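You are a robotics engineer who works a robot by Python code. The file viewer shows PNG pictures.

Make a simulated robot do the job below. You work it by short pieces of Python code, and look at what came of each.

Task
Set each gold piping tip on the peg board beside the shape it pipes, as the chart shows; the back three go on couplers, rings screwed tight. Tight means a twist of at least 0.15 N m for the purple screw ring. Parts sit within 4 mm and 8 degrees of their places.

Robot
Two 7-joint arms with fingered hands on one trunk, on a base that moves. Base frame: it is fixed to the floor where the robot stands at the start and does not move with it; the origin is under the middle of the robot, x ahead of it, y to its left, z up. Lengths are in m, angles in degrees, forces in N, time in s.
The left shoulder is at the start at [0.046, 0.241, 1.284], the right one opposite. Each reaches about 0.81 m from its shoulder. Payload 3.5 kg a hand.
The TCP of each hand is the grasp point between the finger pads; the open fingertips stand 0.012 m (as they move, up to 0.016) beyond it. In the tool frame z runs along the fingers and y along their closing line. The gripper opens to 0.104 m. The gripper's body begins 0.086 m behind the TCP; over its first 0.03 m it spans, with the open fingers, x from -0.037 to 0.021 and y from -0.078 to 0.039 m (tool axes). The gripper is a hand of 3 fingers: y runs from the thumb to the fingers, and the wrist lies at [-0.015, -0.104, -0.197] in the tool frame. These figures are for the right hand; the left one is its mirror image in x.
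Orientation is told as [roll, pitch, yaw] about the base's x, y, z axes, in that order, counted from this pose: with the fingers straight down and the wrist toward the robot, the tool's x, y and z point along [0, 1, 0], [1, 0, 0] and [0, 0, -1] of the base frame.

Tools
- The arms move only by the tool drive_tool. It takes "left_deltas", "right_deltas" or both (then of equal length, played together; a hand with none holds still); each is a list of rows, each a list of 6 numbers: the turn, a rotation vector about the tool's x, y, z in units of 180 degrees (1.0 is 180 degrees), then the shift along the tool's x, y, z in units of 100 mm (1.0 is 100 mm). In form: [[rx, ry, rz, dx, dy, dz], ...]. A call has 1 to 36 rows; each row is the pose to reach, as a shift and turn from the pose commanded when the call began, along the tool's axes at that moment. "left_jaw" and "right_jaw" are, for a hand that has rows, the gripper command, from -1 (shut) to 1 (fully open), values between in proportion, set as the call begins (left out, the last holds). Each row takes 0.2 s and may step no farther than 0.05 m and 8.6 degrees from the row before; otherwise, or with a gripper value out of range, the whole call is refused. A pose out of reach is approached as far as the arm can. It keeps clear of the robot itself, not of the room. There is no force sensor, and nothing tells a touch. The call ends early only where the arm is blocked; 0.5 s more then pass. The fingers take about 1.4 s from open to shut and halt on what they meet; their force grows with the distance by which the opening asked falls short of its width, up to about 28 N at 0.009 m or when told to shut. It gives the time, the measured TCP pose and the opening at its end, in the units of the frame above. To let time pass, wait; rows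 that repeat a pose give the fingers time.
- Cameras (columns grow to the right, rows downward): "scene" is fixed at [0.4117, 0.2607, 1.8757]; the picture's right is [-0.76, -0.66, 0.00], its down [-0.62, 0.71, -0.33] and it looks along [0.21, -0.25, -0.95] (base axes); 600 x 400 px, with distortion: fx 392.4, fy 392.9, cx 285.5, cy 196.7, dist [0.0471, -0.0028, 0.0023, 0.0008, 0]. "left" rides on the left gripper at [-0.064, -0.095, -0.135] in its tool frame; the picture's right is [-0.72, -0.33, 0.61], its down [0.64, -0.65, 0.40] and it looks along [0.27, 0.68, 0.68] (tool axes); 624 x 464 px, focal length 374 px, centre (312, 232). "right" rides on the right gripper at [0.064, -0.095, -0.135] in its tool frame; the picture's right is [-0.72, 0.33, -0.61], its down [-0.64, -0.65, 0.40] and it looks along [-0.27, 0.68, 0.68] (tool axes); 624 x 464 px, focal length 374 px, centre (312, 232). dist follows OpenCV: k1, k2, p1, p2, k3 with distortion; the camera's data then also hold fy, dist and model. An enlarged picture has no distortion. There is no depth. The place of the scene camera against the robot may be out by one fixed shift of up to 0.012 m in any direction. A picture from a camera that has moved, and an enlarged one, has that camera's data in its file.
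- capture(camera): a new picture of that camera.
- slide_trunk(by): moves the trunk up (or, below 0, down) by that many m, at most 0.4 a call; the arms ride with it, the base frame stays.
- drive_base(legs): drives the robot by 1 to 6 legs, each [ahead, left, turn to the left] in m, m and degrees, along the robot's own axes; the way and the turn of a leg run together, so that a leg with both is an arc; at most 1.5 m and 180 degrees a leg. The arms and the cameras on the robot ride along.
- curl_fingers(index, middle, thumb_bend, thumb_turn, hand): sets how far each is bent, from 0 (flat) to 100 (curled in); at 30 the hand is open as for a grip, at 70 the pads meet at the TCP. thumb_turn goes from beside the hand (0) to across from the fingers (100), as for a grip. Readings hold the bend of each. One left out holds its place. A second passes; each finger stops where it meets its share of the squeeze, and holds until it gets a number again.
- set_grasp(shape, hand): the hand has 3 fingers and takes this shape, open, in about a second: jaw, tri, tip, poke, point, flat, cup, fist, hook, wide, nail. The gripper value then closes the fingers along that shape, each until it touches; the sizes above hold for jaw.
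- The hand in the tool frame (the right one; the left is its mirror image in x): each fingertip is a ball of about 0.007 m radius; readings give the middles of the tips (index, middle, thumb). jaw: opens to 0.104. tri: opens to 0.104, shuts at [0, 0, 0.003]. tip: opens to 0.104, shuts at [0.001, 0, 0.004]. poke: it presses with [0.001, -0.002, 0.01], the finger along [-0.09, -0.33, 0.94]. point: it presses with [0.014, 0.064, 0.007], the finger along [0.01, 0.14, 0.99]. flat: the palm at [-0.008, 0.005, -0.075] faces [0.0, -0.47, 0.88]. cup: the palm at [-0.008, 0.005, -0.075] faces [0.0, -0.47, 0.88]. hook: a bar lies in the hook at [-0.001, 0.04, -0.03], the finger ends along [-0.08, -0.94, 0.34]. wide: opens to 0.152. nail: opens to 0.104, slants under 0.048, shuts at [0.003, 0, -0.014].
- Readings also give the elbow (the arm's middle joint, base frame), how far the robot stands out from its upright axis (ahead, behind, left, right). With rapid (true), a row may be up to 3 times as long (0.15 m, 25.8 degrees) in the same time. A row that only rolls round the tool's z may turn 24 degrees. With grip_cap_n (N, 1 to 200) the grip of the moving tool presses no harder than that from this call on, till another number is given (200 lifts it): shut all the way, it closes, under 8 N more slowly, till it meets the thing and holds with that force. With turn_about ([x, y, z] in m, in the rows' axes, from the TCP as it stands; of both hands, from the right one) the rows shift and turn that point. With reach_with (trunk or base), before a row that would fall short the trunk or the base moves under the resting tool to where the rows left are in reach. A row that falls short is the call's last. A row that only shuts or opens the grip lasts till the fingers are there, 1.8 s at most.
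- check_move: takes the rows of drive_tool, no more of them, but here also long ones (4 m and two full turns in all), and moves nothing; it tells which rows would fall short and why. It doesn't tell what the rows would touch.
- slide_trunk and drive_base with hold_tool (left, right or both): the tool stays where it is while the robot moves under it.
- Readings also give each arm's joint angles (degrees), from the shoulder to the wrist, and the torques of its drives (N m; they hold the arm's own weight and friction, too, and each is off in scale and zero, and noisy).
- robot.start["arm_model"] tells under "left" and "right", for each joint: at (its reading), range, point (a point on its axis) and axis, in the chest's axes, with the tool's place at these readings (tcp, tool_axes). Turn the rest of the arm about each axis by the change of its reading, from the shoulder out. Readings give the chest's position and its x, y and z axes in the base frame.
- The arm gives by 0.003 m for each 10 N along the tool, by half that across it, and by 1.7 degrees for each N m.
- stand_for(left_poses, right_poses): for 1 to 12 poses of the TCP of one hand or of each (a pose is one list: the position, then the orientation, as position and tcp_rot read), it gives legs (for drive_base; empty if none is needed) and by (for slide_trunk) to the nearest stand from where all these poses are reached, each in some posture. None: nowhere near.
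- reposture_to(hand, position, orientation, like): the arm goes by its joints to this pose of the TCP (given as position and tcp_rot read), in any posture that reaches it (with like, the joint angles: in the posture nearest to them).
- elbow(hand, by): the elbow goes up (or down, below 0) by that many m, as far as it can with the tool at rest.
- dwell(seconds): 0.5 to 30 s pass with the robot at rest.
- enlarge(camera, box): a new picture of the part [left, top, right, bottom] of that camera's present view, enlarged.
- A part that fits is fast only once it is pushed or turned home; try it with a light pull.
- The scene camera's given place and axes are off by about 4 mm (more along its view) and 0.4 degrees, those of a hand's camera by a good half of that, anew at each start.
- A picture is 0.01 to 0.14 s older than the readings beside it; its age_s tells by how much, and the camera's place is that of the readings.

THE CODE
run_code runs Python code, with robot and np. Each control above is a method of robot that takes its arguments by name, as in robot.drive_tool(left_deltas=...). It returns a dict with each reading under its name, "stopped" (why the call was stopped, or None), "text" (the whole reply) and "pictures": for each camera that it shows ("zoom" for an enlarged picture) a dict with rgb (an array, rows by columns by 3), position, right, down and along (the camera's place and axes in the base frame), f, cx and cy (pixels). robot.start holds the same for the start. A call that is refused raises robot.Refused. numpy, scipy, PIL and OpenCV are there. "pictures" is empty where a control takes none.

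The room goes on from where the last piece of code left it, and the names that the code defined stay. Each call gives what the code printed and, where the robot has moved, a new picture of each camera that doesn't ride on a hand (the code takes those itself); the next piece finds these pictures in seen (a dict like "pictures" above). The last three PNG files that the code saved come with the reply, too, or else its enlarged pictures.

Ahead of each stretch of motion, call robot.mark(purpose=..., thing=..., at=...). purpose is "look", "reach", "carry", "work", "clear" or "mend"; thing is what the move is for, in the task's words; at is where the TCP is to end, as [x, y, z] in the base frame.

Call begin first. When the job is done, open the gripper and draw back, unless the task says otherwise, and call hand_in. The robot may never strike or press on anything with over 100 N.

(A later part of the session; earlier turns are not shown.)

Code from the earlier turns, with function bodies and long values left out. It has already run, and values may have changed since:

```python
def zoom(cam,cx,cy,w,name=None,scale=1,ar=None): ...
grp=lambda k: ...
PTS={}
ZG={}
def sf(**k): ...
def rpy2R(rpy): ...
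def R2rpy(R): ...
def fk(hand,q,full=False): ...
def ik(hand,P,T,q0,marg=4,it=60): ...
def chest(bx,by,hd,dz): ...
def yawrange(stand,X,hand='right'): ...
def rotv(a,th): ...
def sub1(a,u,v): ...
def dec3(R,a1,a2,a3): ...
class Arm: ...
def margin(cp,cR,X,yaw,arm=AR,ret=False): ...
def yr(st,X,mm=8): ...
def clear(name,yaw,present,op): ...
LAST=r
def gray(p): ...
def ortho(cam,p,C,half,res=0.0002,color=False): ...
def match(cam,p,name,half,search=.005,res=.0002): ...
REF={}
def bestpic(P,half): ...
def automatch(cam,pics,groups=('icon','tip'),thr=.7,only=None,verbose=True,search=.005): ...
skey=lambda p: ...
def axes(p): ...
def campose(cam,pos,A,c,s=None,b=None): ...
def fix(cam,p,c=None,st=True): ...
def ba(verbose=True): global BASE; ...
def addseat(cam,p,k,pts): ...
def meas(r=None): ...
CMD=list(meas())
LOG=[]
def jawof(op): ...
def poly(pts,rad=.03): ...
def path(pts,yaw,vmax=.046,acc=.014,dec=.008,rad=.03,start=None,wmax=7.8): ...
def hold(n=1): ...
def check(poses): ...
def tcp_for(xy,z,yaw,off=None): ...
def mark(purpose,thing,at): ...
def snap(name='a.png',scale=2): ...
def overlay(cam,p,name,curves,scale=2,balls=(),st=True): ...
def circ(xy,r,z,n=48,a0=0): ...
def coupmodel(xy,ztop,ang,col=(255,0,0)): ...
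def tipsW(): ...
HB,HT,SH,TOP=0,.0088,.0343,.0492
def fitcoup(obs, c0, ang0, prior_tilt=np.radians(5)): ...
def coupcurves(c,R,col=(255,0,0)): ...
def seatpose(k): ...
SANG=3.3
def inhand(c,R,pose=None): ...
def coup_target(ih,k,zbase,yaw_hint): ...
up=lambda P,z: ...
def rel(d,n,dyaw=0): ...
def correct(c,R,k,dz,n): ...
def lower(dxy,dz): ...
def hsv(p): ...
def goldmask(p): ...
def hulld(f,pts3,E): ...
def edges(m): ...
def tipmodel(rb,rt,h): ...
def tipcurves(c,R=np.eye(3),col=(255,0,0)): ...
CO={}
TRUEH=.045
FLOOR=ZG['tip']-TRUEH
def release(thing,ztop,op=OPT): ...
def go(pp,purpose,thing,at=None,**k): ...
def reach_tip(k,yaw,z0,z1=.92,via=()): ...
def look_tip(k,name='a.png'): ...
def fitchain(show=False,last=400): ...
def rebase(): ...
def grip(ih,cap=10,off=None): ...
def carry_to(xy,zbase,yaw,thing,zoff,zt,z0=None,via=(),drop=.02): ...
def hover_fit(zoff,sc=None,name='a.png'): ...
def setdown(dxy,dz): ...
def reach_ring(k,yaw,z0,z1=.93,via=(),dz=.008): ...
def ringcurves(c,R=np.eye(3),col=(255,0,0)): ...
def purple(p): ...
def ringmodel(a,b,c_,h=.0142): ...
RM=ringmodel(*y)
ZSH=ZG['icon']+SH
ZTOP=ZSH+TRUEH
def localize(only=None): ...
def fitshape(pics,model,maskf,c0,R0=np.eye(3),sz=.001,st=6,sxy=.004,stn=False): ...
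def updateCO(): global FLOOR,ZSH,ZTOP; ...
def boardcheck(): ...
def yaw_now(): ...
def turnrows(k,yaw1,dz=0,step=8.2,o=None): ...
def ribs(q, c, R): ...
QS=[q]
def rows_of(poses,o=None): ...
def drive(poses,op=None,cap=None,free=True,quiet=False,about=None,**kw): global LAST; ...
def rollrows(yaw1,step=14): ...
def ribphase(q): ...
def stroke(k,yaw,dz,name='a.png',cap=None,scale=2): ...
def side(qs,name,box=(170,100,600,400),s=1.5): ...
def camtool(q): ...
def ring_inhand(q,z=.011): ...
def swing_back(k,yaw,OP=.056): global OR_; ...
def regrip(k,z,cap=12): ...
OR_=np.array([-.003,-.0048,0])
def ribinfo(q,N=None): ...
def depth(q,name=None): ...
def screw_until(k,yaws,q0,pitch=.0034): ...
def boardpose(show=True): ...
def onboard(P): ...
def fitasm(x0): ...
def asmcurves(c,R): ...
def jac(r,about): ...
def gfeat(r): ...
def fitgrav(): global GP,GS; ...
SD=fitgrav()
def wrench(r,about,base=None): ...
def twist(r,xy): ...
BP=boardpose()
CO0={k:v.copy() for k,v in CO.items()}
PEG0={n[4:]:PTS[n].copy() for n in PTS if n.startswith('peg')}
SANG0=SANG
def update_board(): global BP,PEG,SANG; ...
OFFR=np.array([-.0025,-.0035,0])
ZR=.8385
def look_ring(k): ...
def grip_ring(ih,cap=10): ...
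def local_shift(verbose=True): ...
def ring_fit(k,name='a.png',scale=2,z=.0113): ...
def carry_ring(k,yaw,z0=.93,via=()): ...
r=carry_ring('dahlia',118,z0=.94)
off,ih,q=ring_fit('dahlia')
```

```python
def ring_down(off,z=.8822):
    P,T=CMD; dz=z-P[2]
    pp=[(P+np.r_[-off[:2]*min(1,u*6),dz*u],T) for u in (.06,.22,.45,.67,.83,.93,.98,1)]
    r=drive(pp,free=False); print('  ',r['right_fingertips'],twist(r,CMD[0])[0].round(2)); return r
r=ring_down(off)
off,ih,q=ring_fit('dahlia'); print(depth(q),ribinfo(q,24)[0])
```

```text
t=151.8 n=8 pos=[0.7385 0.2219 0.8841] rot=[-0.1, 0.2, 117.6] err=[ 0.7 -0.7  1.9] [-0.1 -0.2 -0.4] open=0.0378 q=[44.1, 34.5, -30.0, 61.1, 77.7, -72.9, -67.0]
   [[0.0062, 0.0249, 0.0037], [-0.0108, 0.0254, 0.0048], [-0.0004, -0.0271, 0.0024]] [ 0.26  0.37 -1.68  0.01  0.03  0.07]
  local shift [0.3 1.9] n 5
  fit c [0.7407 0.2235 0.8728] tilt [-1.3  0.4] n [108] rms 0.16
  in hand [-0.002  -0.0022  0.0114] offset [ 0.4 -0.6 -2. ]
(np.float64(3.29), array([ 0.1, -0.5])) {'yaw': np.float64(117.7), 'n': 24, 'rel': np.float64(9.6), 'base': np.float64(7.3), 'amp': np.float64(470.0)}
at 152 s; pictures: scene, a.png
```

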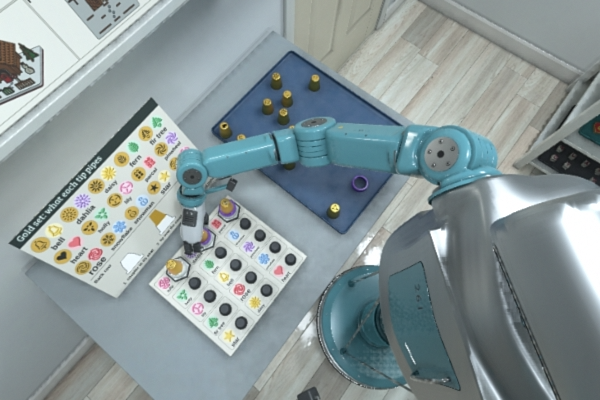

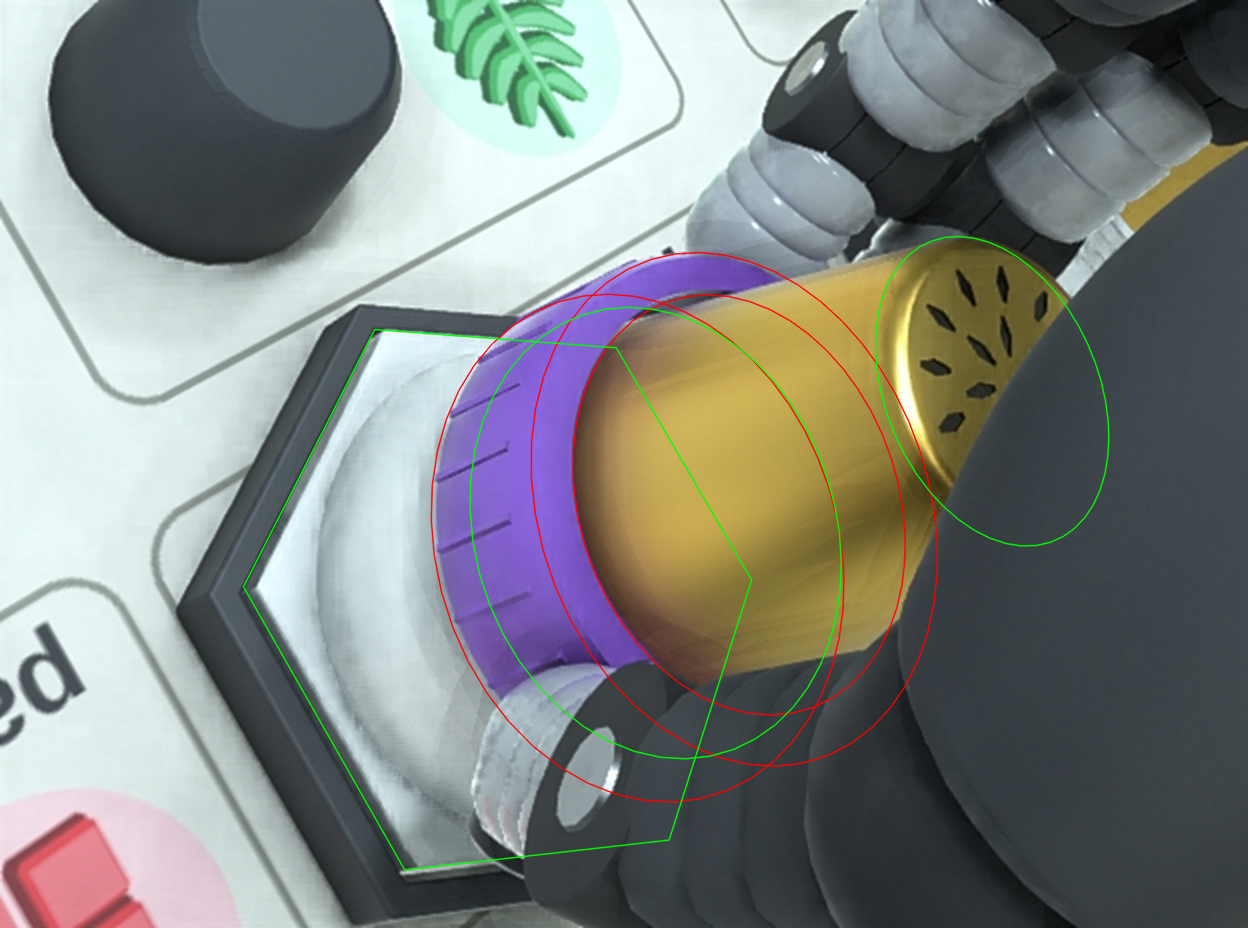

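```python
def stroke(k,yaw,dz,name='b.png',cap=None,scale=1.5):
    pp=turnrows(k,yaw,dz)
    r=go(pp,'work','purple screw ring',free=False,cap=cap); W=twist(r,CO[k])[0]
    q=zoom('right',280,310,240,name,scale); QS.append(q); i=ribinfo(q,24)[0]; d=depth(q)
    print('  ',r['right_fingertips'],'F',W[:3].round(1),'Mz',W[5].round(2),'rib',i['rel'],i['base'],'depth',d[0],d[1]); return q,W,i,d
def regrip(k,cap=12):
    global OR_
    r=drive(hold(),op=0,cap=cap,free=False); print('  ',r['right_fingertips'])
    q=zoom('right',280,310,240); ih=ring_inhand(q); OR_=np.r_[ih[:2]*.85+.15*np.array([-.0025,-.004]),0]; i=ribinfo(q,24)[0]
    print('   in hand',ih,'rib',i['rel'],i['base'],'depth',depth(q)); return q
def swing_back(k,yaw,OP=.056,o_next=np.array([-.0028,-.0046,0])):
    global OR_
    mark('work','purple screw ring',CMD[0])
    drive(hold(),op=OP,free=False,quiet=True)
    # one pure roll whose axis is chosen so that the hand ends centred for the next grip
    P0,T0=CMD; T1=rotv([0,0,1.],np.radians(yaw-yaw_now()))@T0; P1=CO[k][:2]-(T1@o_next)[:2]
    o=np.linalg.solve((T0-T1)[:2,:2],P1-P0[:2]); OR_=np.r_[o,0]; about=OR_.copy()
    pp=rollrows(yaw); OR_=o_next.copy(); c_=check(pp); assert c_.startswith('every'),c_
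    return drive(pp,about=about,free=False)
OR_=np.array([-.002,-.0023,0])
q,W,i,d=stroke('dahlia',-37,-.0019,'a.png')
assert W[5]>-.2 and d[0]>4
r=swing_back('dahlia',118); qa=regrip('dahlia')
q,W,i,d=stroke('dahlia',-37,-.0013)
```

```text
t=156.3 n=21 pos=[0.7426 0.2225 0.8809] rot=[0.1, 0.1, -36.8] err=[-0.4  0.   0.6] [0.1 0.  0.2] open=0.0385 q=[40.4, 2.8, -14.7, 65.5, -26.5, -104.1, 92.1]
   [[0.0062, 0.0249, 0.0037], [-0.0108, 0.0254, 0.0048], [0.0013, -0.0289, 0.0033]] F [ 0.6 -2.5 -2.6] Mz -0.05 rib 11.3 4.3 depth 5.59 [ 0.1 -0.2]
t=160.6 n=14 pos=[0.735  0.2254 0.8799] rot=[-0.2, -0.3, 117.9] err=[-0.3  0.4 -0.4] [ 0.4 -0.  -0.1] open=0.0555 q=[44.5, 34.9, -31.9, 60.9, 79.3, -71.5, -67.3]
t=162.3 n=1 pos=[0.7351 0.2251 0.8797] rot=[-0.1, -0.2, 117.7] err=[-0.2  0.1 -0.6] [ 0.2 -0.  -0.3] open=0.0373 q=[44.4, 34.9, -32.0, 60.9, 79.2, -71.5, -67.0]
   [[0.0061, 0.0222, 0.0042], [-0.0122, 0.0216, 0.0038], [-0.0003, -0.032, 0.0028]]
  fit c [0.7392 0.2234 0.8688] tilt [-0.2  0. ] n [110] rms 0.14
   in hand [-0.0039 -0.0048  0.011 ] rib 4.6 2.2 depth (np.float64(4.63), array([ 0.1, -0.9]))
t=166.9 n=21 pos=[0.7461 0.2231 0.8786] rot=[0.1, 0.1, -36.8] err=[ 0.2  0.7 -0.4] [0.1 0.  0.2] open=0.0364 q=[41.0, 4.2, -16.8, 64.5, -23.9, -104.0, 93.6]
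   [[0.0061, 0.0215, 0.0044], [-0.0106, 0.022, 0.0038], [0.001, -0.0314, 0.0028]] F [-1.  -0.7 -1.5] Mz -0.07 rib 5.6 13.8 depth 6.58 [ 0.  -0.4]
at 167 s; pictures: scene, a.png, b.png
```

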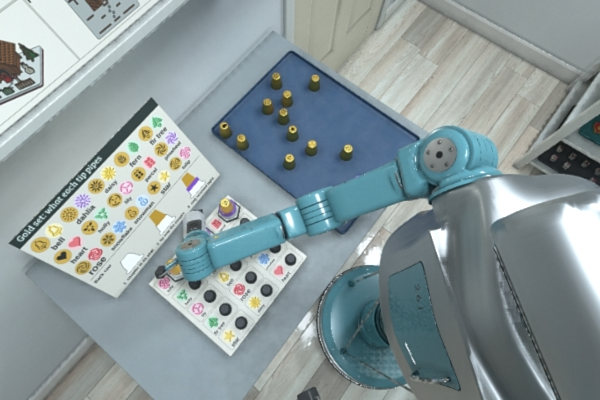

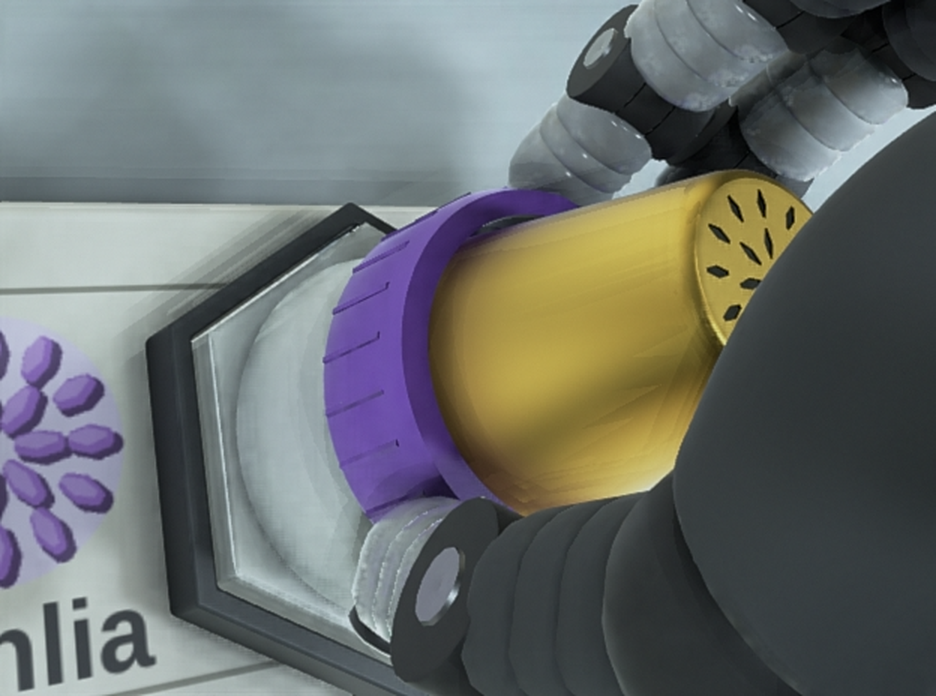

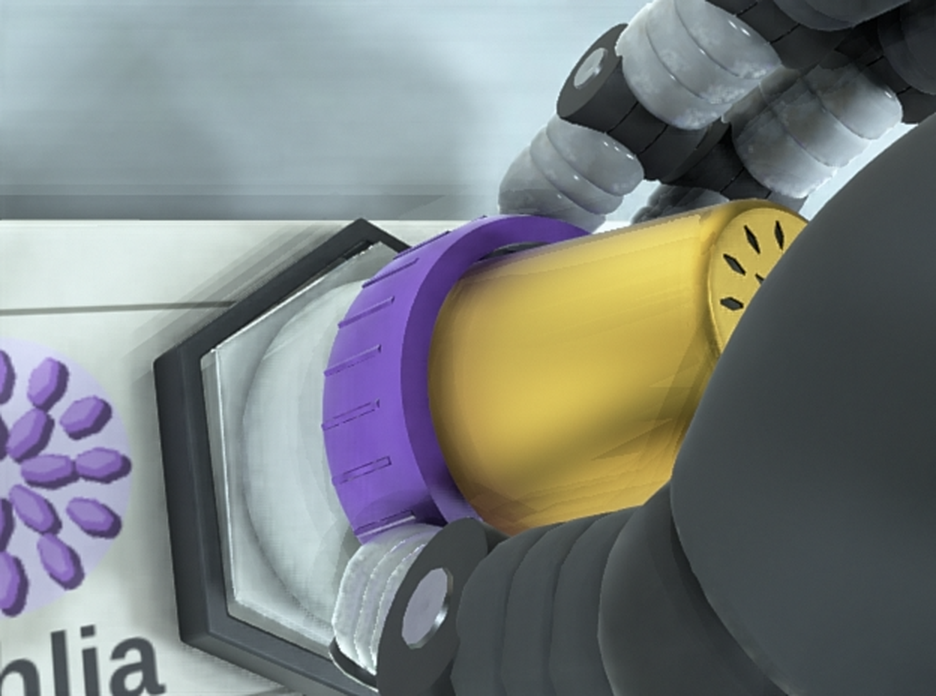

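```python
r=swing_back('dahlia',118); qa=regrip('dahlia')
q,W,i,d=stroke('dahlia',-37,-.0013)
```

```text
t=171.6 n=14 pos=[0.7354 0.2255 0.8789] rot=[0.0, 0.0, 117.9] err=[ 0.1  0.5 -0.1] [-0.   0.  -0.1] open=0.0559 q=[45.0, 35.1, -33.1, 60.5, 80.0, -71.1, -67.2]
t=173.1 n=1 pos=[0.736  0.2259 0.8794] rot=[0.0, -0.1, 118.0] err=[0.7 0.9 0.4] [0.1 0.1 0. ] open=0.0363 q=[45.0, 35.0, -33.1, 60.5, 80.0, -71.1, -67.3]
   [[0.0054, 0.0205, 0.0033], [-0.011, 0.0224, 0.0036], [-0.0001, -0.0331, 0.0033]]
  fit c [0.741  0.2229 0.8686] tilt [-0.2  0.5] n [111] rms 0.18
   in hand [-0.0035 -0.0061  0.011 ] rib 1.3 14.3 depth (np.float64(5.82), array([ 0.1, -0.6]))
t=177.9 n=21 pos=[0.7473 0.2213 0.8779] rot=[0.0, -0.2, -36.9] err=[ 0.7 -0.2  0.2] [-0.1 -0.2  0.1] open=0.0351 q=[41.3, 4.7, -17.8, 63.9, -23.1, -104.0, 94.2]
   [[0.0059, 0.0203, 0.0038], [-0.0115, 0.021, 0.0036], [-0.0001, -0.0331, 0.0033]] F [-0.6 -0.3 -0.5] Mz -0.02 rib 1.8 9.8 depth 7.31 [ 0.1 -0.9]
at 178 s; pictures: scene, b.png
```

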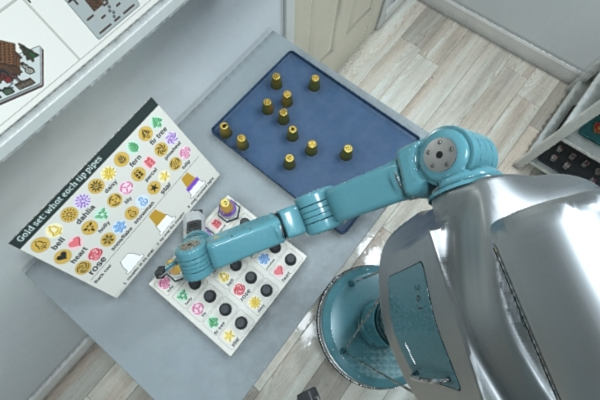

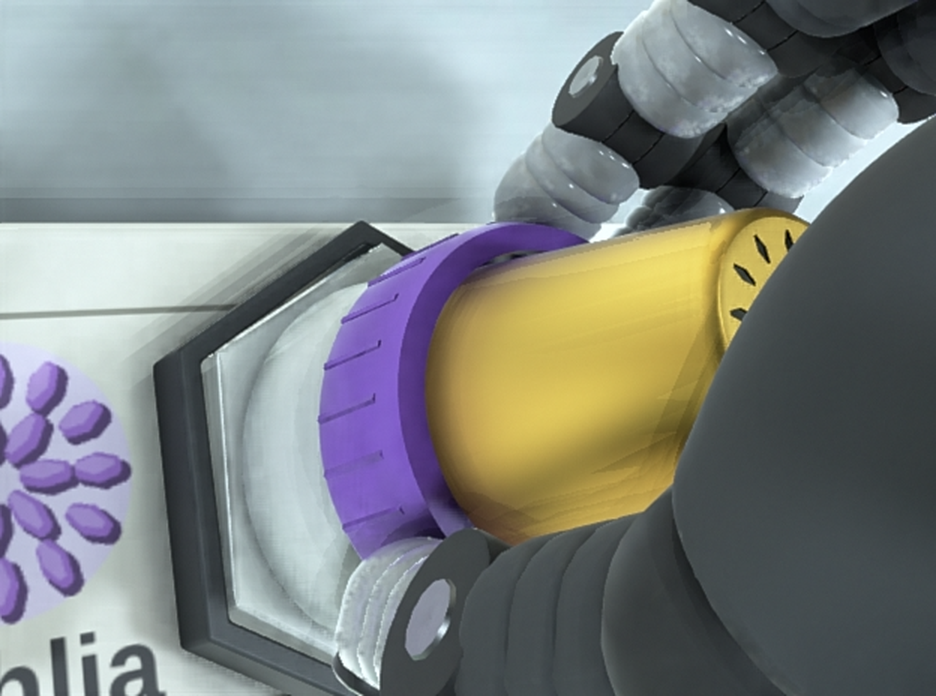

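```python
def tighten(k,first,step=10,ymin=-40,q0=None):
    prev=ribinfo(q0,24)[0]['rel']; y=yaw_now()-first; dz=-.003*first/360-.0005; lag=0
    while y>=ymin:
        q,W,i,d=stroke(k,y,dz); sl=(i['rel']-prev+4)%15-4; prev=i['rel']
        print('      step lag',round(sl,1))
        if W[5]<-.17 or (sl>3.6 ) or np.hypot(*W[:2])>5 or np.abs(d[1]).max()>2.5: return q,W
        y-=step; dz=-.003*step/360
    return q,W
r=swing_back('dahlia',118,o_next=np.array([-.003,-.005,0])); qa=regrip('dahlia')
q,W=tighten('dahlia',52,q0=qa,ymin=0)
```

```text
t=182.3 n=14 pos=[0.7354 0.226  0.8794] rot=[-0.1, -0.5, 118.0] err=[0.4 0.7 1.7] [ 0.5  0.1 -0. ] open=0.0561 q=[45.3, 35.8, -34.9, 60.6, 81.6, -69.9, -67.3]
t=184.0 n=1 pos=[0.7352 0.226  0.8792] rot=[-0.2, -0.3, 117.8] err=[0.2 0.7 1.5] [ 0.4 -0.  -0.2] open=0.0352 q=[45.3, 35.8, -35.0, 60.6, 81.5, -69.9, -67.1]
   [[0.0063, 0.0203, 0.0037], [-0.0111, 0.0208, 0.0049], [0.0003, -0.0321, 0.0031]]
  fit c [0.7402 0.2209 0.867 ] tilt [-0.4  0.2] n [109] rms 0.16
   in hand [-0.0039 -0.0071  0.0111] rib 12.3 10.2 depth (np.float64(7.18), array([-0.1, -0.9]))
t=186.1 n=8 pos=[0.7387 0.2292 0.8778] rot=[0.1, -0.1, 65.9] err=[-0.6 -0.6  1. ] [ 0.1  0.  -0.1] open=0.034 q=[31.0, 38.4, -30.9, 86.9, 40.5, -56.8, 8.0]
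   [[0.0065, 0.0195, 0.0032], [-0.0112, 0.0212, 0.0036], [0.0003, -0.0321, 0.0031]] F [ 1.5 -1.1 -2.2] Mz -0.06 rib 11.9 2.8 depth 7.72 [-0.3 -0.7]
      step lag -0.4
t=187.1 n=3 pos=[0.74   0.2297 0.8791] rot=[0.1, -0.2, 56.0] err=[-0.7 -0.1  2.4] [ 0.2 -0.   0. ] open=0.0343 q=[29.3, 36.1, -29.2, 89.4, 30.3, -60.5, 20.6]
   [[0.0062, 0.0193, 0.0043], [-0.0112, 0.0212, 0.0036], [-0.0017, -0.0332, 0.0027]] F [ 1.5 -2.1 -2.1] Mz -0.08 rib 14.3 10.4 depth 7.93 [-0.1 -0. ]
      step lag 2.4
t=188.1 n=3 pos=[0.7404 0.2303 0.8773] rot=[0.0, -0.1, 46.2] err=[-1.6  0.7  0.7] [ 0.1 -0.1  0.2] open=0.034 q=[28.3, 33.0, -27.9, 90.8, 21.1, -65.5, 31.4]
   [[0.0062, 0.0193, 0.0043], [-0.0114, 0.0217, 0.0042], [-0.0016, -0.0329, 0.0028]] F [ 0.5 -3.  -2.1] Mz -0.27 rib 1.5 2.7 depth 7.8 [0.1 0.1]
      step lag 2.2
at 188 s; pictures: scene, b.png
```

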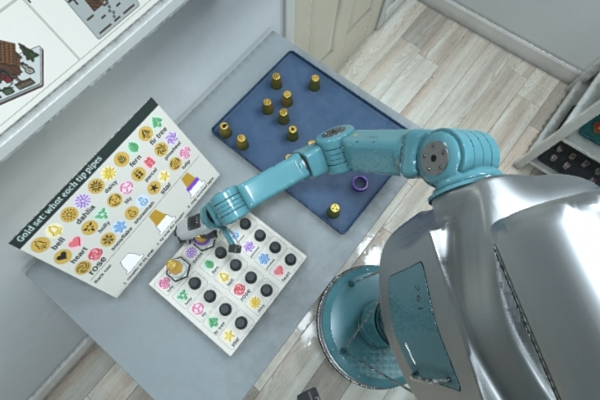

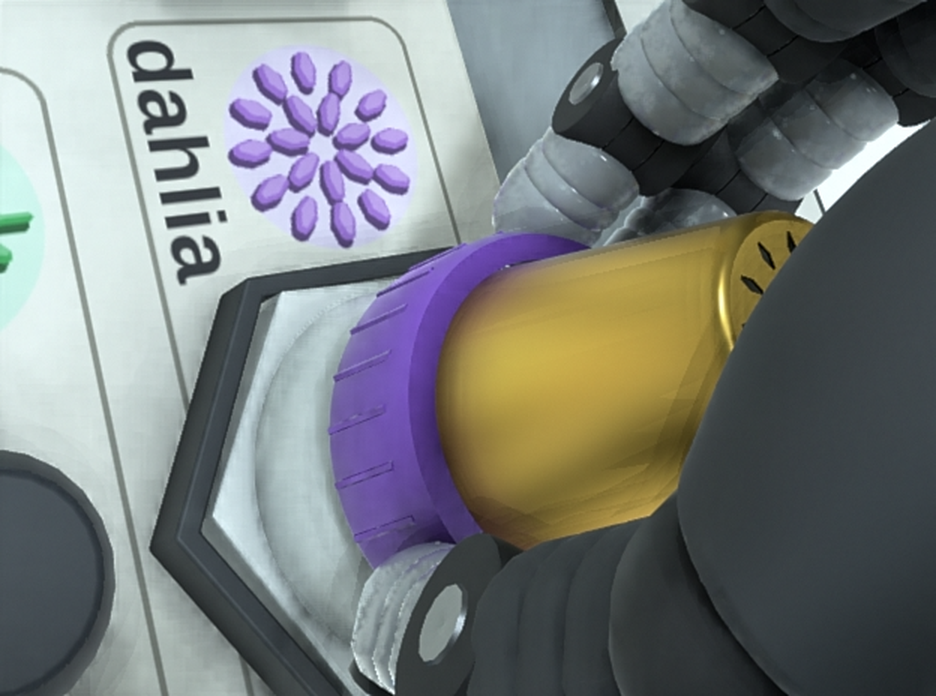

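```python
q,W,i,d=stroke('dahlia',yaw_now()-5,0); print(LAST['right_joint torques'])
```

```text
t=188.9 n=3 pos=[0.7418 0.2295 0.8771] rot=[0.4, -0.3, 41.4] err=[-0.8  0.1  0.5] [0.5 0.  0.4] open=0.034 q=[28.0, 31.5, -27.2, 91.0, 17.3, -67.7, 36.0]
   [[0.0062, 0.0193, 0.0043], [-0.0114, 0.0217, 0.0042], [-0.0022, -0.0333, 0.0027]] F [ 0.4 -3.9 -1.2] Mz -0.35 rib 1.5 12.9 depth 8.12 [0.2 0.1]
[8.06, 5.14, 3.69, 2.53, -0.48, -0.52, 0.14]
at 189 s; pictures: scene, b.png
```

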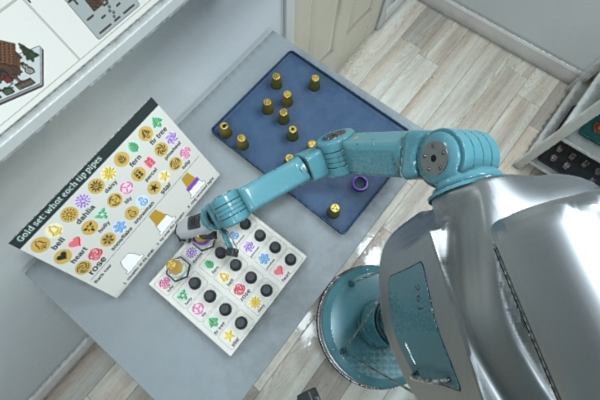

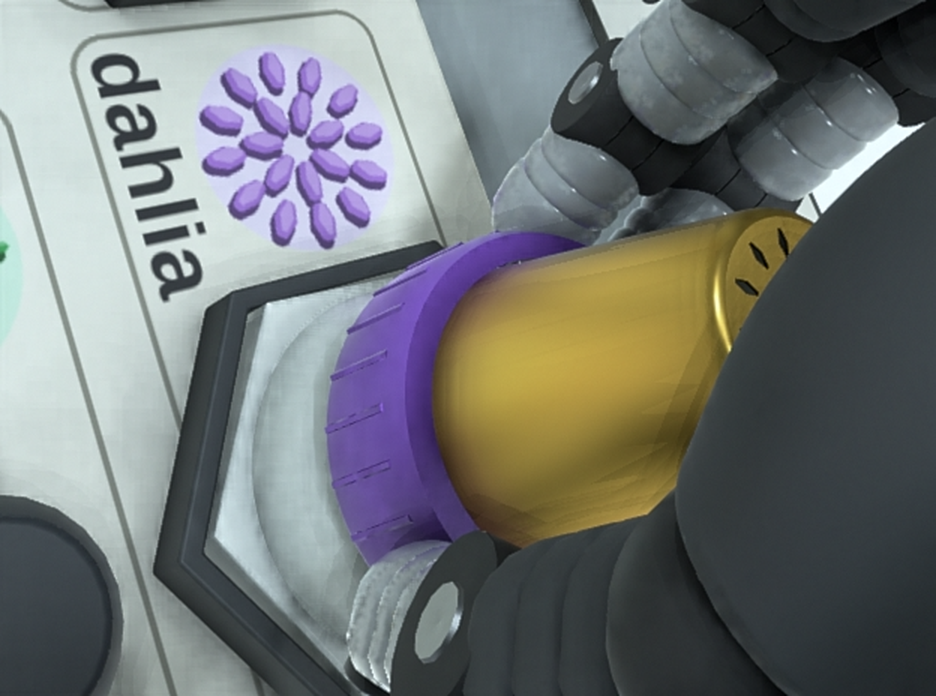

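```python
release('purple screw ring',.955,op=.058)
g=tcp_for(PTS['ring:ringB'],ZR+.006,120,OFFR)
pp=path([up(CMD[0],.96),[.64,.0,.935],up(g,.90),g],120); print(len(pp),check(pp))
```

```text
t=190.2 n=1 pos=[0.7434 0.2284 0.8763] rot=[0.2, -0.1, 41.0] err=[ 0.8 -1.  -0.3] [0.2 0.1 0. ] open=0.0589 q=[28.0, 31.4, -27.2, 90.9, 17.0, -68.0, 36.3]
18 every row is in reach
right fingertips at the last pose, as now bent (base frame): [[0.497, -0.15, 0.84], [0.512, -0.142, 0.84], [0.539, -0.212, 0.841]]
at 190 s; pictures: scene
```

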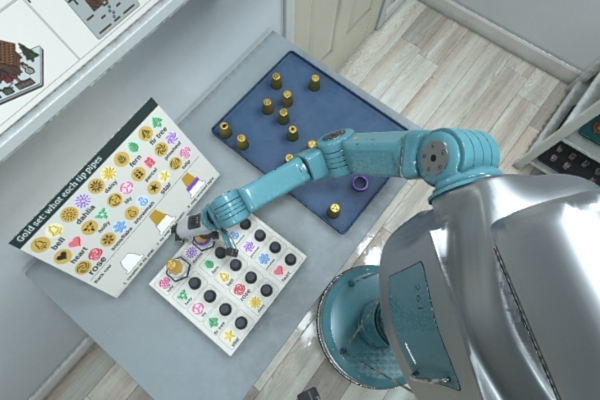

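```python
ONTRAY=['bell','daisy','fern','fir','heart','holly','lily','pinwheel','rose','snowflake','snowman','star']; ONBOARD=[]
def obstacles(skip=()):
    O=[(k,PTS['tip:'+k][:2],FLOOR,FLOOR+TRUEH,.0188,.0122) for k in ONTRAY]
    O+=[('on '+k,PEG[k][:2],ZG['icon'],ZG['icon']+TRUEH,.0195,.013) if k in ONBOARD else ('peg '+k,PEG[k][:2],ZG['icon'],ZG['peg'],.016,.011) for k in PEG]
    for k in CO: O+=[('asm '+k,CO[k][:2],ZG['icon'],ZSH+.007,.028,.023),('asm '+k,CO[k][:2],ZSH,ZTOP,.0188,.0122)]
    return [o for o in O if o[0] not in skip]
def handballs(op,held=None):
    h=op/2; B=[]
    for x in (.006,-.011): B+=[(x,h+.007,.004,.0075),(x,h+.012,-.015,.009),(x*1.3,h*.6+.035,-.04,.011)]
    B+=[(0,-h-.008,.003,.0075),(0,-h-.017,-.018,.0105),(0,-h*.4-.04,-.05,.018),(0,0,-.095,.025)]
    if held: B+=[(-.001+held[0]*np.cos(a),-.002+held[0]*np.sin(a),held[1],.0005) for a in np.arange(12)*np.pi/6]
    return np.array(B)
def clearance(pp,op,held=None,skip=()):
    B=handballs(op,held); O=obstacles(skip); best=(9,); seq=[tuple(CMD)]+list(pp)
    for i in range(len(pp)):
        for u in (.33,.66,1):
            P=seq[i][0]*(1-u)+seq[i+1][0]*u; X=B[:,:3]@seq[i+1][1].T+P
            for n,xy,z0,z1,r0,r1 in O:
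                z=np.clip(X[:,2],z0,z1); dr=np.linalg.norm(X[:,:2]-xy,axis=1)-(r0+(r1-r0)*(z-z0)/(z1-z0))
                d=np.hypot(np.maximum(dr,0),X[:,2]-z)-B[:,3]
                if d.min()<best[0]: best=(round(float(d.min()),4),n,i,int(d.argmin()))
    return best
print(clearance(pp,.058,skip=('asm dahlia',)),clearance(pp[2:],.058))
r=go(pp,'reach','purple screw ring',at=g-[0,0,.006],op=.06); print(r['right_elbow'])
ih=look_ring('ringB'); update_board()
m1=zoom('scene',205,238,130,'b.png',2)
```

```text
(0.0208, 'peg fern', 0, 6) (0.0074, 'asm dahlia', 0, 6)
t=194.2 n=18 pos=[ 0.5207 -0.1785  0.8459] rot=[-0.1, -0.2, 119.8] err=[ 0.6 -0.2  1.4] [ 0.2  0.  -0.2] open=0.0604 q=[-49.5, 15.3, 43.7, 120.0, 79.4, -87.5, -98.8]
[0.3279, -0.3579, 1.0998]
  fit c [ 0.525  -0.18    0.8267] tilt [-0.1  0.1] n [156] rms 0.18
  in hand [-0.0028 -0.004   0.0196]
board turn -0.72 shift [ 1.5627 -1.7523] n 19 res 0.16134318820237858
at 194 s; pictures: scene, a.png, b.png
```

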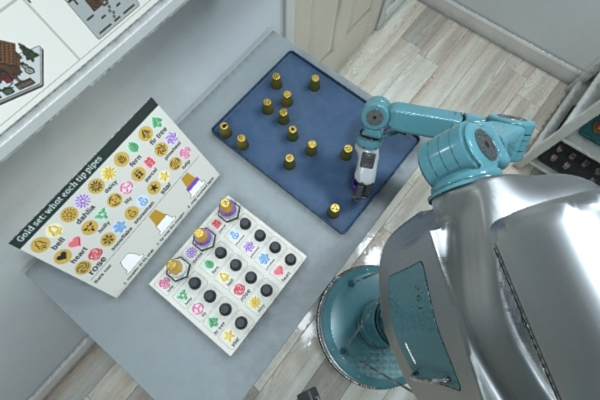

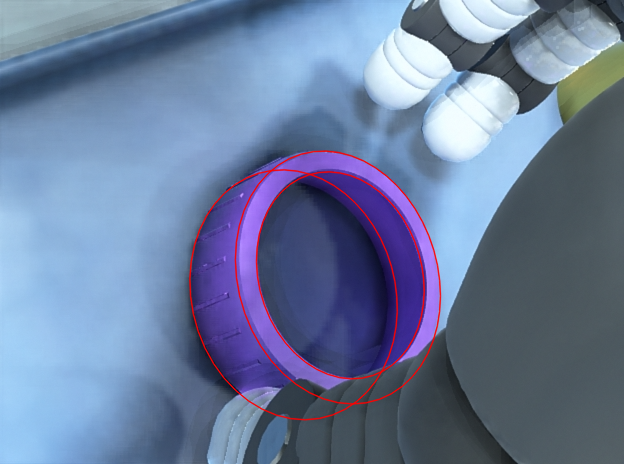

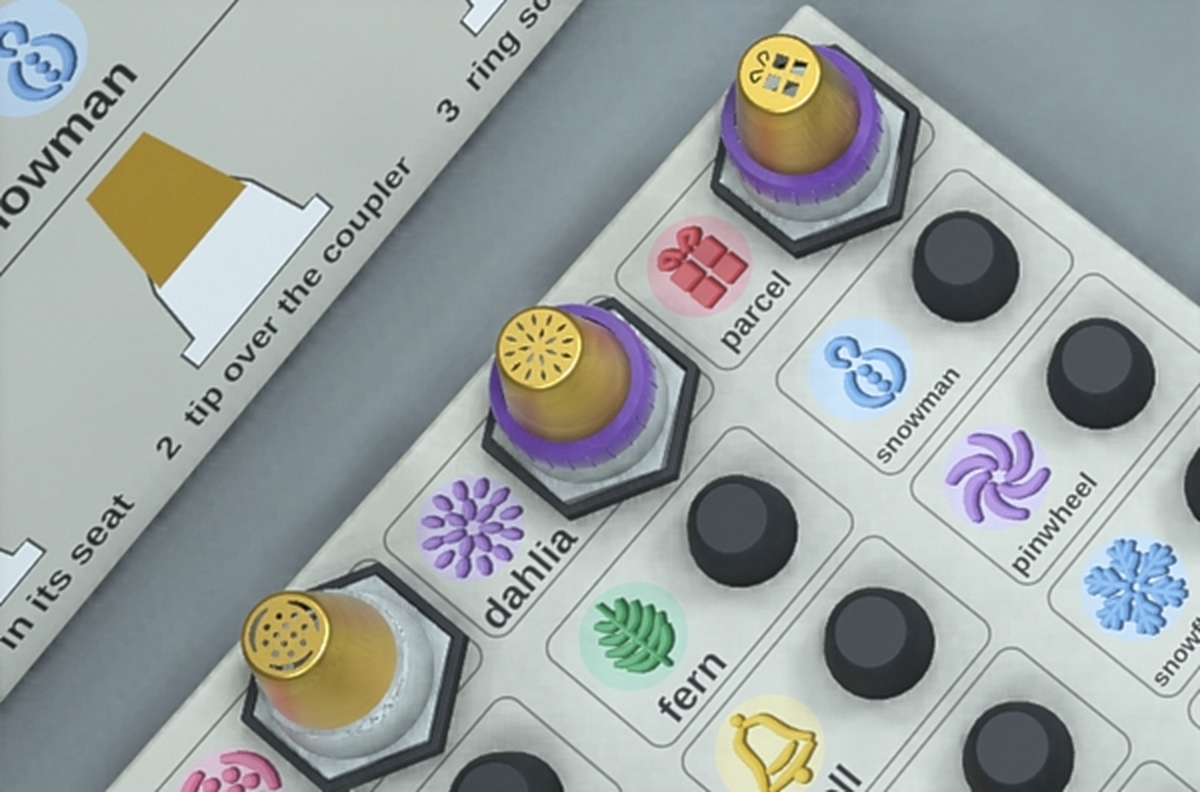

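```python
cp,cR=np.array(LAST['chest position']),np.array(LAST['chest axes']).T
print([(y,int(margin(cp,cR,tcp_for(CO['tulip'],.877,y,np.array([-.003,-.005,0])),y))) for y in (-35,-30,-25,-20,-15,100,105,110,115,120)])
r=grip_ring(ih); assert .032<r['right_opening']<.043
g=np.r_[CO['tulip'][:2],ZTOP+.005]-rpy2R([0,0,104])@np.r_[-.0024,-.003,.0113]
pp=path([up(CMD[0],.905),[.63,.06,.94],up(g,.965),g],104); print(len(pp),clearance(pp,.04,(.023,.0113),skip=('asm tulip',)))
r=go(pp,'carry','purple screw ring',at=up(g,ZSH+.008)); print(r['right_fingertips'])
off,ih,q=ring_fit('tulip')
```

```text
[(-35, -99), (-30, -99), (-25, 8), (-20, 18), (-15, 25), (100, 31), (105, 26), (110, 19), (115, 9), (120, -99)]
t=194.9 n=2 pos=[ 0.5205 -0.1788  0.8376] rot=[-0.1, -0.2, 119.8] err=[-0.1 -0.3 -0.4] [ 0.2  0.  -0.2] open=0.0604 q=[-49.0, 15.2, 42.9, 118.6, 78.7, -86.8, -99.7]
t=196.6 n=1 pos=[ 0.5205 -0.179   0.8376] rot=[-0.1, -0.1, 119.8] err=[-0.1 -0.5 -0.4] [ 0.1 -0.  -0.2] open=0.039 q=[-49.1, 15.2, 42.9, 118.6, 78.7, -86.8, -99.7]
   [[0.0057, 0.0246, 0.0042], [-0.0105, 0.0253, 0.0039], [0.0006, -0.0284, 0.0027]] [-4.29, 3.35, 2.7, 3.18, 0.59, -0.15, 0.06]
18 (0.0259, 'asm dahlia', 12, 17)
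t=200.7 n=18 pos=[0.7338 0.3247 0.9365] rot=[0.0, -0.2, 104.0] err=[1.3 0.4 0.4] [0.2 0.  0. ] open=0.0379 q=[52.8, 17.0, -16.6, 54.1, 52.5, -75.6, -51.4]
[[0.0054, 0.0239, 0.0035], [-0.011, 0.0254, 0.0043], [0.0017, -0.0289, 0.0028]]
  local shift [-0.7 -0. ] n 4
  fit c [0.7355 0.3227 0.925 ] tilt [-1.   1.9] n [151] rms 0.16
  in hand [-0.0029 -0.0027  0.0115] offset [ 0.6  0.8 50.2]
at 201 s; pictures: scene, a.png
```

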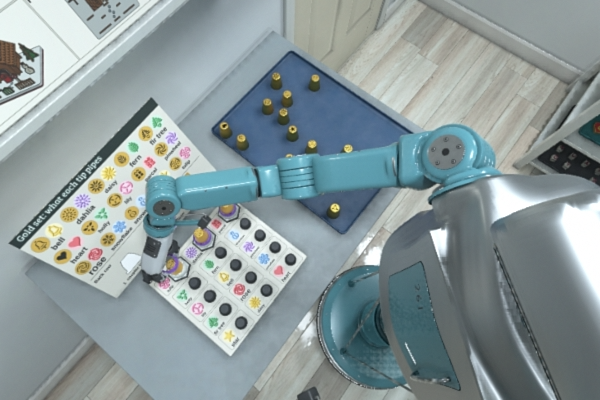

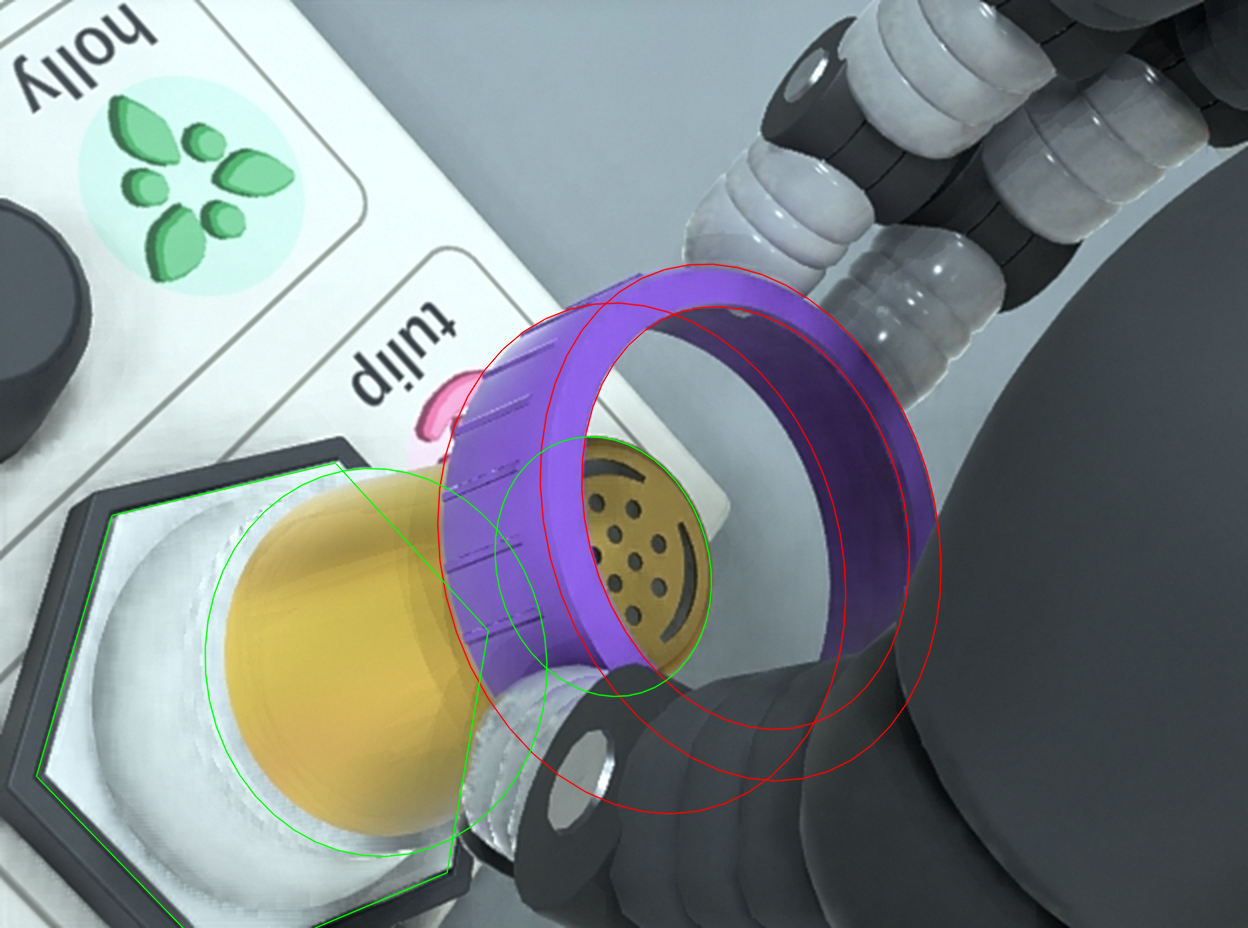

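```python
r=ring_down(off)
off,ih,q=ring_fit('tulip'); d=depth(q); print(d,ribinfo(q,24)[0])
assert 2.3<d[0]<4.5 and np.abs(off[:2]).max()<.0016
OR_=np.r_[ih[:2],0]
q,W,i,d=stroke('tulip',-14,-.0016)
```

```text
t=202.6 n=8 pos=[0.7315 0.3227 0.8824] rot=[0.0, -0.3, 104.0] err=[-0.5 -0.7  0.2] [0.3 0.1 0. ] open=0.0394 q=[51.6, 14.9, -16.4, 44.8, 53.1, -68.4, -58.5]
   [[0.0059, 0.0236, 0.0037], [-0.011, 0.0254, 0.0043], [0.0003, -0.0286, 0.0027]] [-0.09  0.22  0.33 -0.01  0.01  0.08]
  local shift [ 0.9 -0.4] n 4
  fit c [0.7367 0.3215 0.8712] tilt [-0.1 -2.1] n [110] rms 0.19
  in hand [-0.004  -0.0024  0.0113] offset [ 0.2 -0.  -3.6]
(np.float64(3.09), array([ 0.1, -1.1])) {'yaw': np.float64(104.0), 'n': 24, 'rel': np.float64(11.7), 'base': np.float64(10.7), 'amp': np.float64(326.0)}
t=206.3 n=16 pos=[0.7385 0.3249 0.8804] rot=[0.0, 0.1, -14.1] err=[-0.4 -0.3 -0.2] [ 0.   0.1 -0.1] open=0.0384 q=[53.6, -2.0, -24.6, 42.6, -19.6, -85.6, 84.6]
   [[0.007, 0.0245, 0.0038], [-0.011, 0.0254, 0.0043], [0.0012, -0.029, 0.0032]] F [ 1.  -1.1 -0.2] Mz 0.01 rib 11.6 12.4 depth 5.08 [-0.1 -0.2]
at 206 s; pictures: scene, a.png, b.png
```

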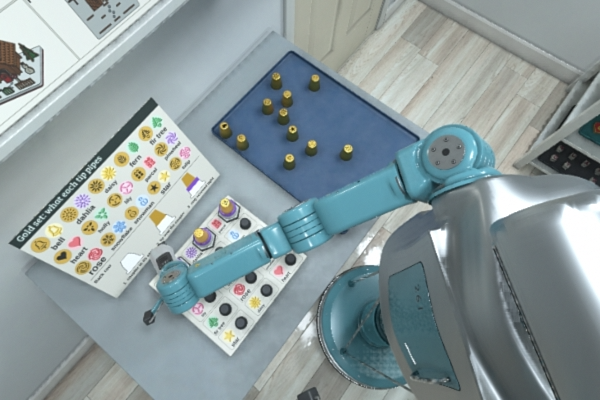

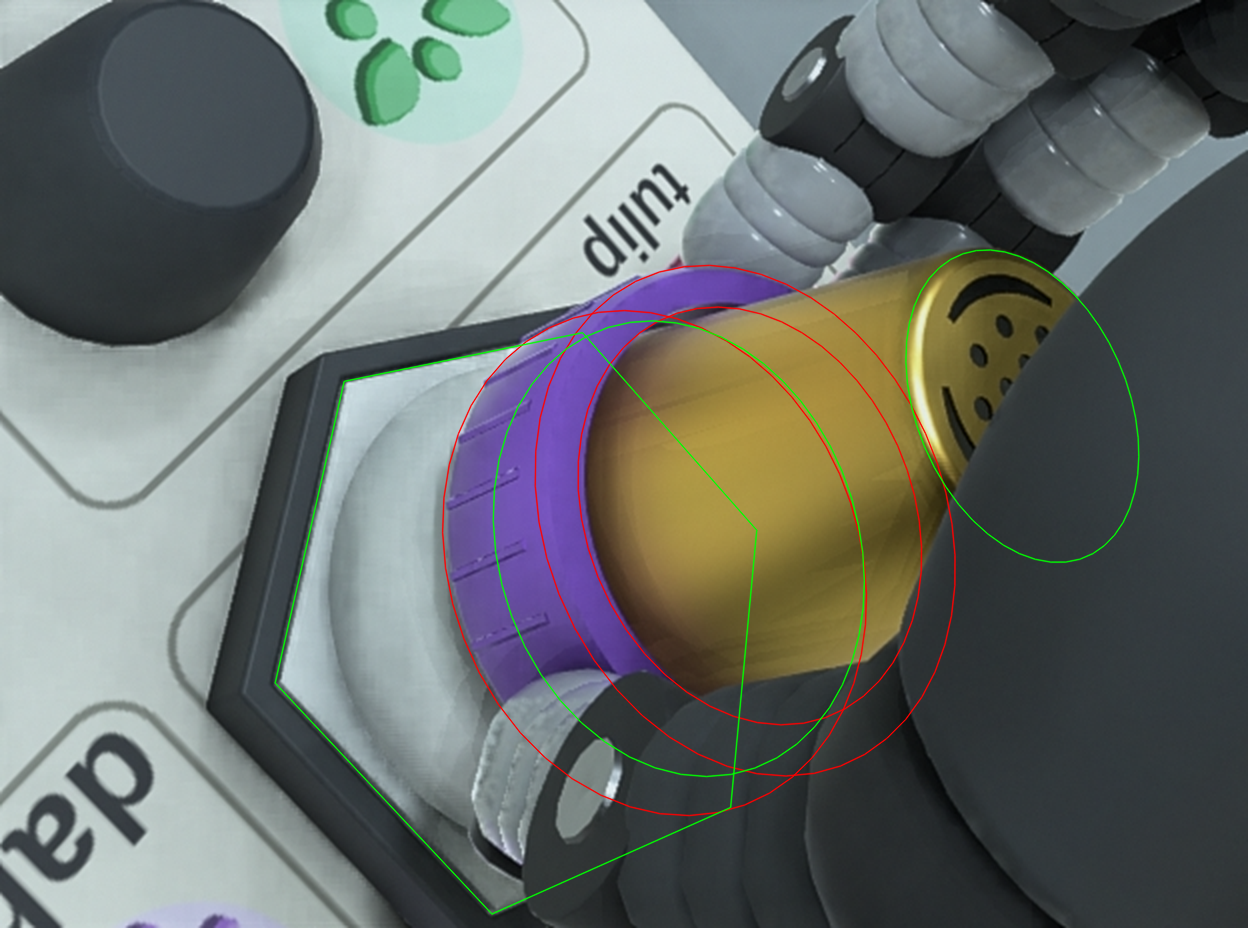

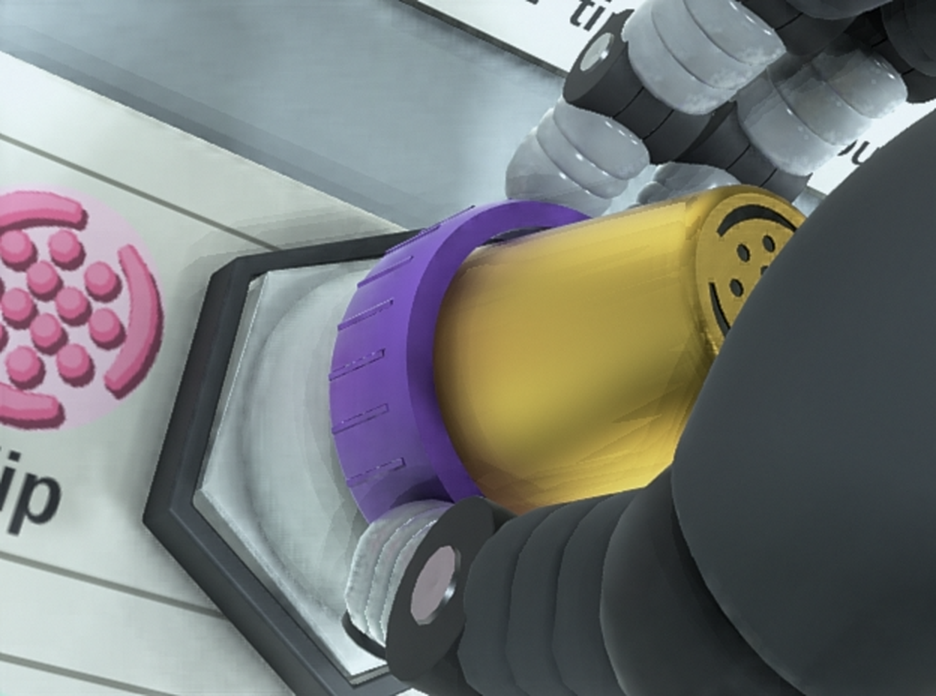

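```python
for n in range(2):
    r=swing_back('tulip',104,o_next=np.array([-.003,-.005,0])); qa=regrip('tulip')
    q,W,i,d=stroke('tulip',-14,-.0011,'ab'[n]+'.png')
    assert W[5]>-.2 and np.hypot(*W[:2])<5
```

```text
t=210.2 n=11 pos=[0.7322 0.3255 0.8803] rot=[-0.1, -0.1, 104.2] err=[ 0.7 -0.5 -0.3] [ 0.1 -0.1  0.2] open=0.0564 q=[54.8, 19.1, -31.4, 42.5, 65.6, -62.6, -56.3]
t=211.7 n=1 pos=[0.7325 0.3254 0.8801] rot=[-0.1, 0.0, 104.1] err=[ 1.  -0.6 -0.5] [ 0.  -0.1  0.1] open=0.0368 q=[54.8, 19.1, -31.4, 42.5, 65.5, -62.6, -56.1]
   [[0.0068, 0.0217, 0.0046], [-0.0109, 0.0229, 0.004], [0.0005, -0.0316, 0.0039]]
  fit c [0.7347 0.3226 0.8702] tilt [ 0.2 -0.3] n [112] rms 0.18
   in hand [-0.0033 -0.0049  0.011 ] rib 13.5 12.6 depth (np.float64(4.44), array([ 0.2, -0.6]))
t=215.4 n=16 pos=[0.7412 0.3236 0.8797] rot=[0.1, -0.2, -14.2] err=[ 0.2 -0.3  0.2] [ 0.1 -0.2 -0.2] open=0.0369 q=[53.5, -2.1, -23.8, 41.8, -20.3, -84.6, 84.6]
   [[0.006, 0.022, 0.0049], [-0.011, 0.0227, 0.0041], [0.0005, -0.0316, 0.0039]] F [-0.2 -0.8  0.1] Mz -0.09 rib 14.9 0.5 depth 6.36 [ 0.3 -1.1]
t=219.4 n=11 pos=[0.73   0.3258 0.8796] rot=[0.0, -0.4, 104.0] err=[-1.5 -0.2  0.1] [ 0.4  0.1 -0. ] open=0.0559 q=[54.8, 19.6, -32.6, 43.0, 66.9, -62.1, -55.8]
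t=220.9 n=1 pos=[0.7298 0.3261 0.8795] rot=[0.0, -0.4, 104.0] err=[-1.7  0.1  0. ] [ 0.4  0.1 -0. ] open=0.0368 q=[54.8, 19.5, -32.6, 43.0, 66.8, -62.1, -55.7]
   [[0.006, 0.0206, 0.0042], [-0.0115, 0.0221, 0.0045], [-0.0005, -0.0333, 0.0026]]
  fit c [0.7369 0.3232 0.8687] tilt [ 0.1 -0.2] n [111] rms 0.18
   in hand [-0.0042 -0.0064  0.011 ] rib 14.8 13.7 depth (np.float64(5.19), array([ 0.1, -0.5]))
t=224.6 n=16 pos=[0.7437 0.3245 0.879 ] rot=[-0.1, 0.0, -14.1] err=[1.3 0.3 0.6] [-0.1  0.  -0.1] open=0.0339 q=[54.1, -1.7, -25.1, 41.1, -19.0, -84.6, 85.0]
   [[0.0077, 0.0189, 0.004], [-0.0117, 0.0213, 0.0043], [-0.0005, -0.0333, 0.0026]] F [-0.7 -1.4 -0.2] Mz -0.02 rib 1.2 2.0 depth 7.21 [ 0.4 -0.4]
at 225 s; pictures: scene, a.png, b.png
```

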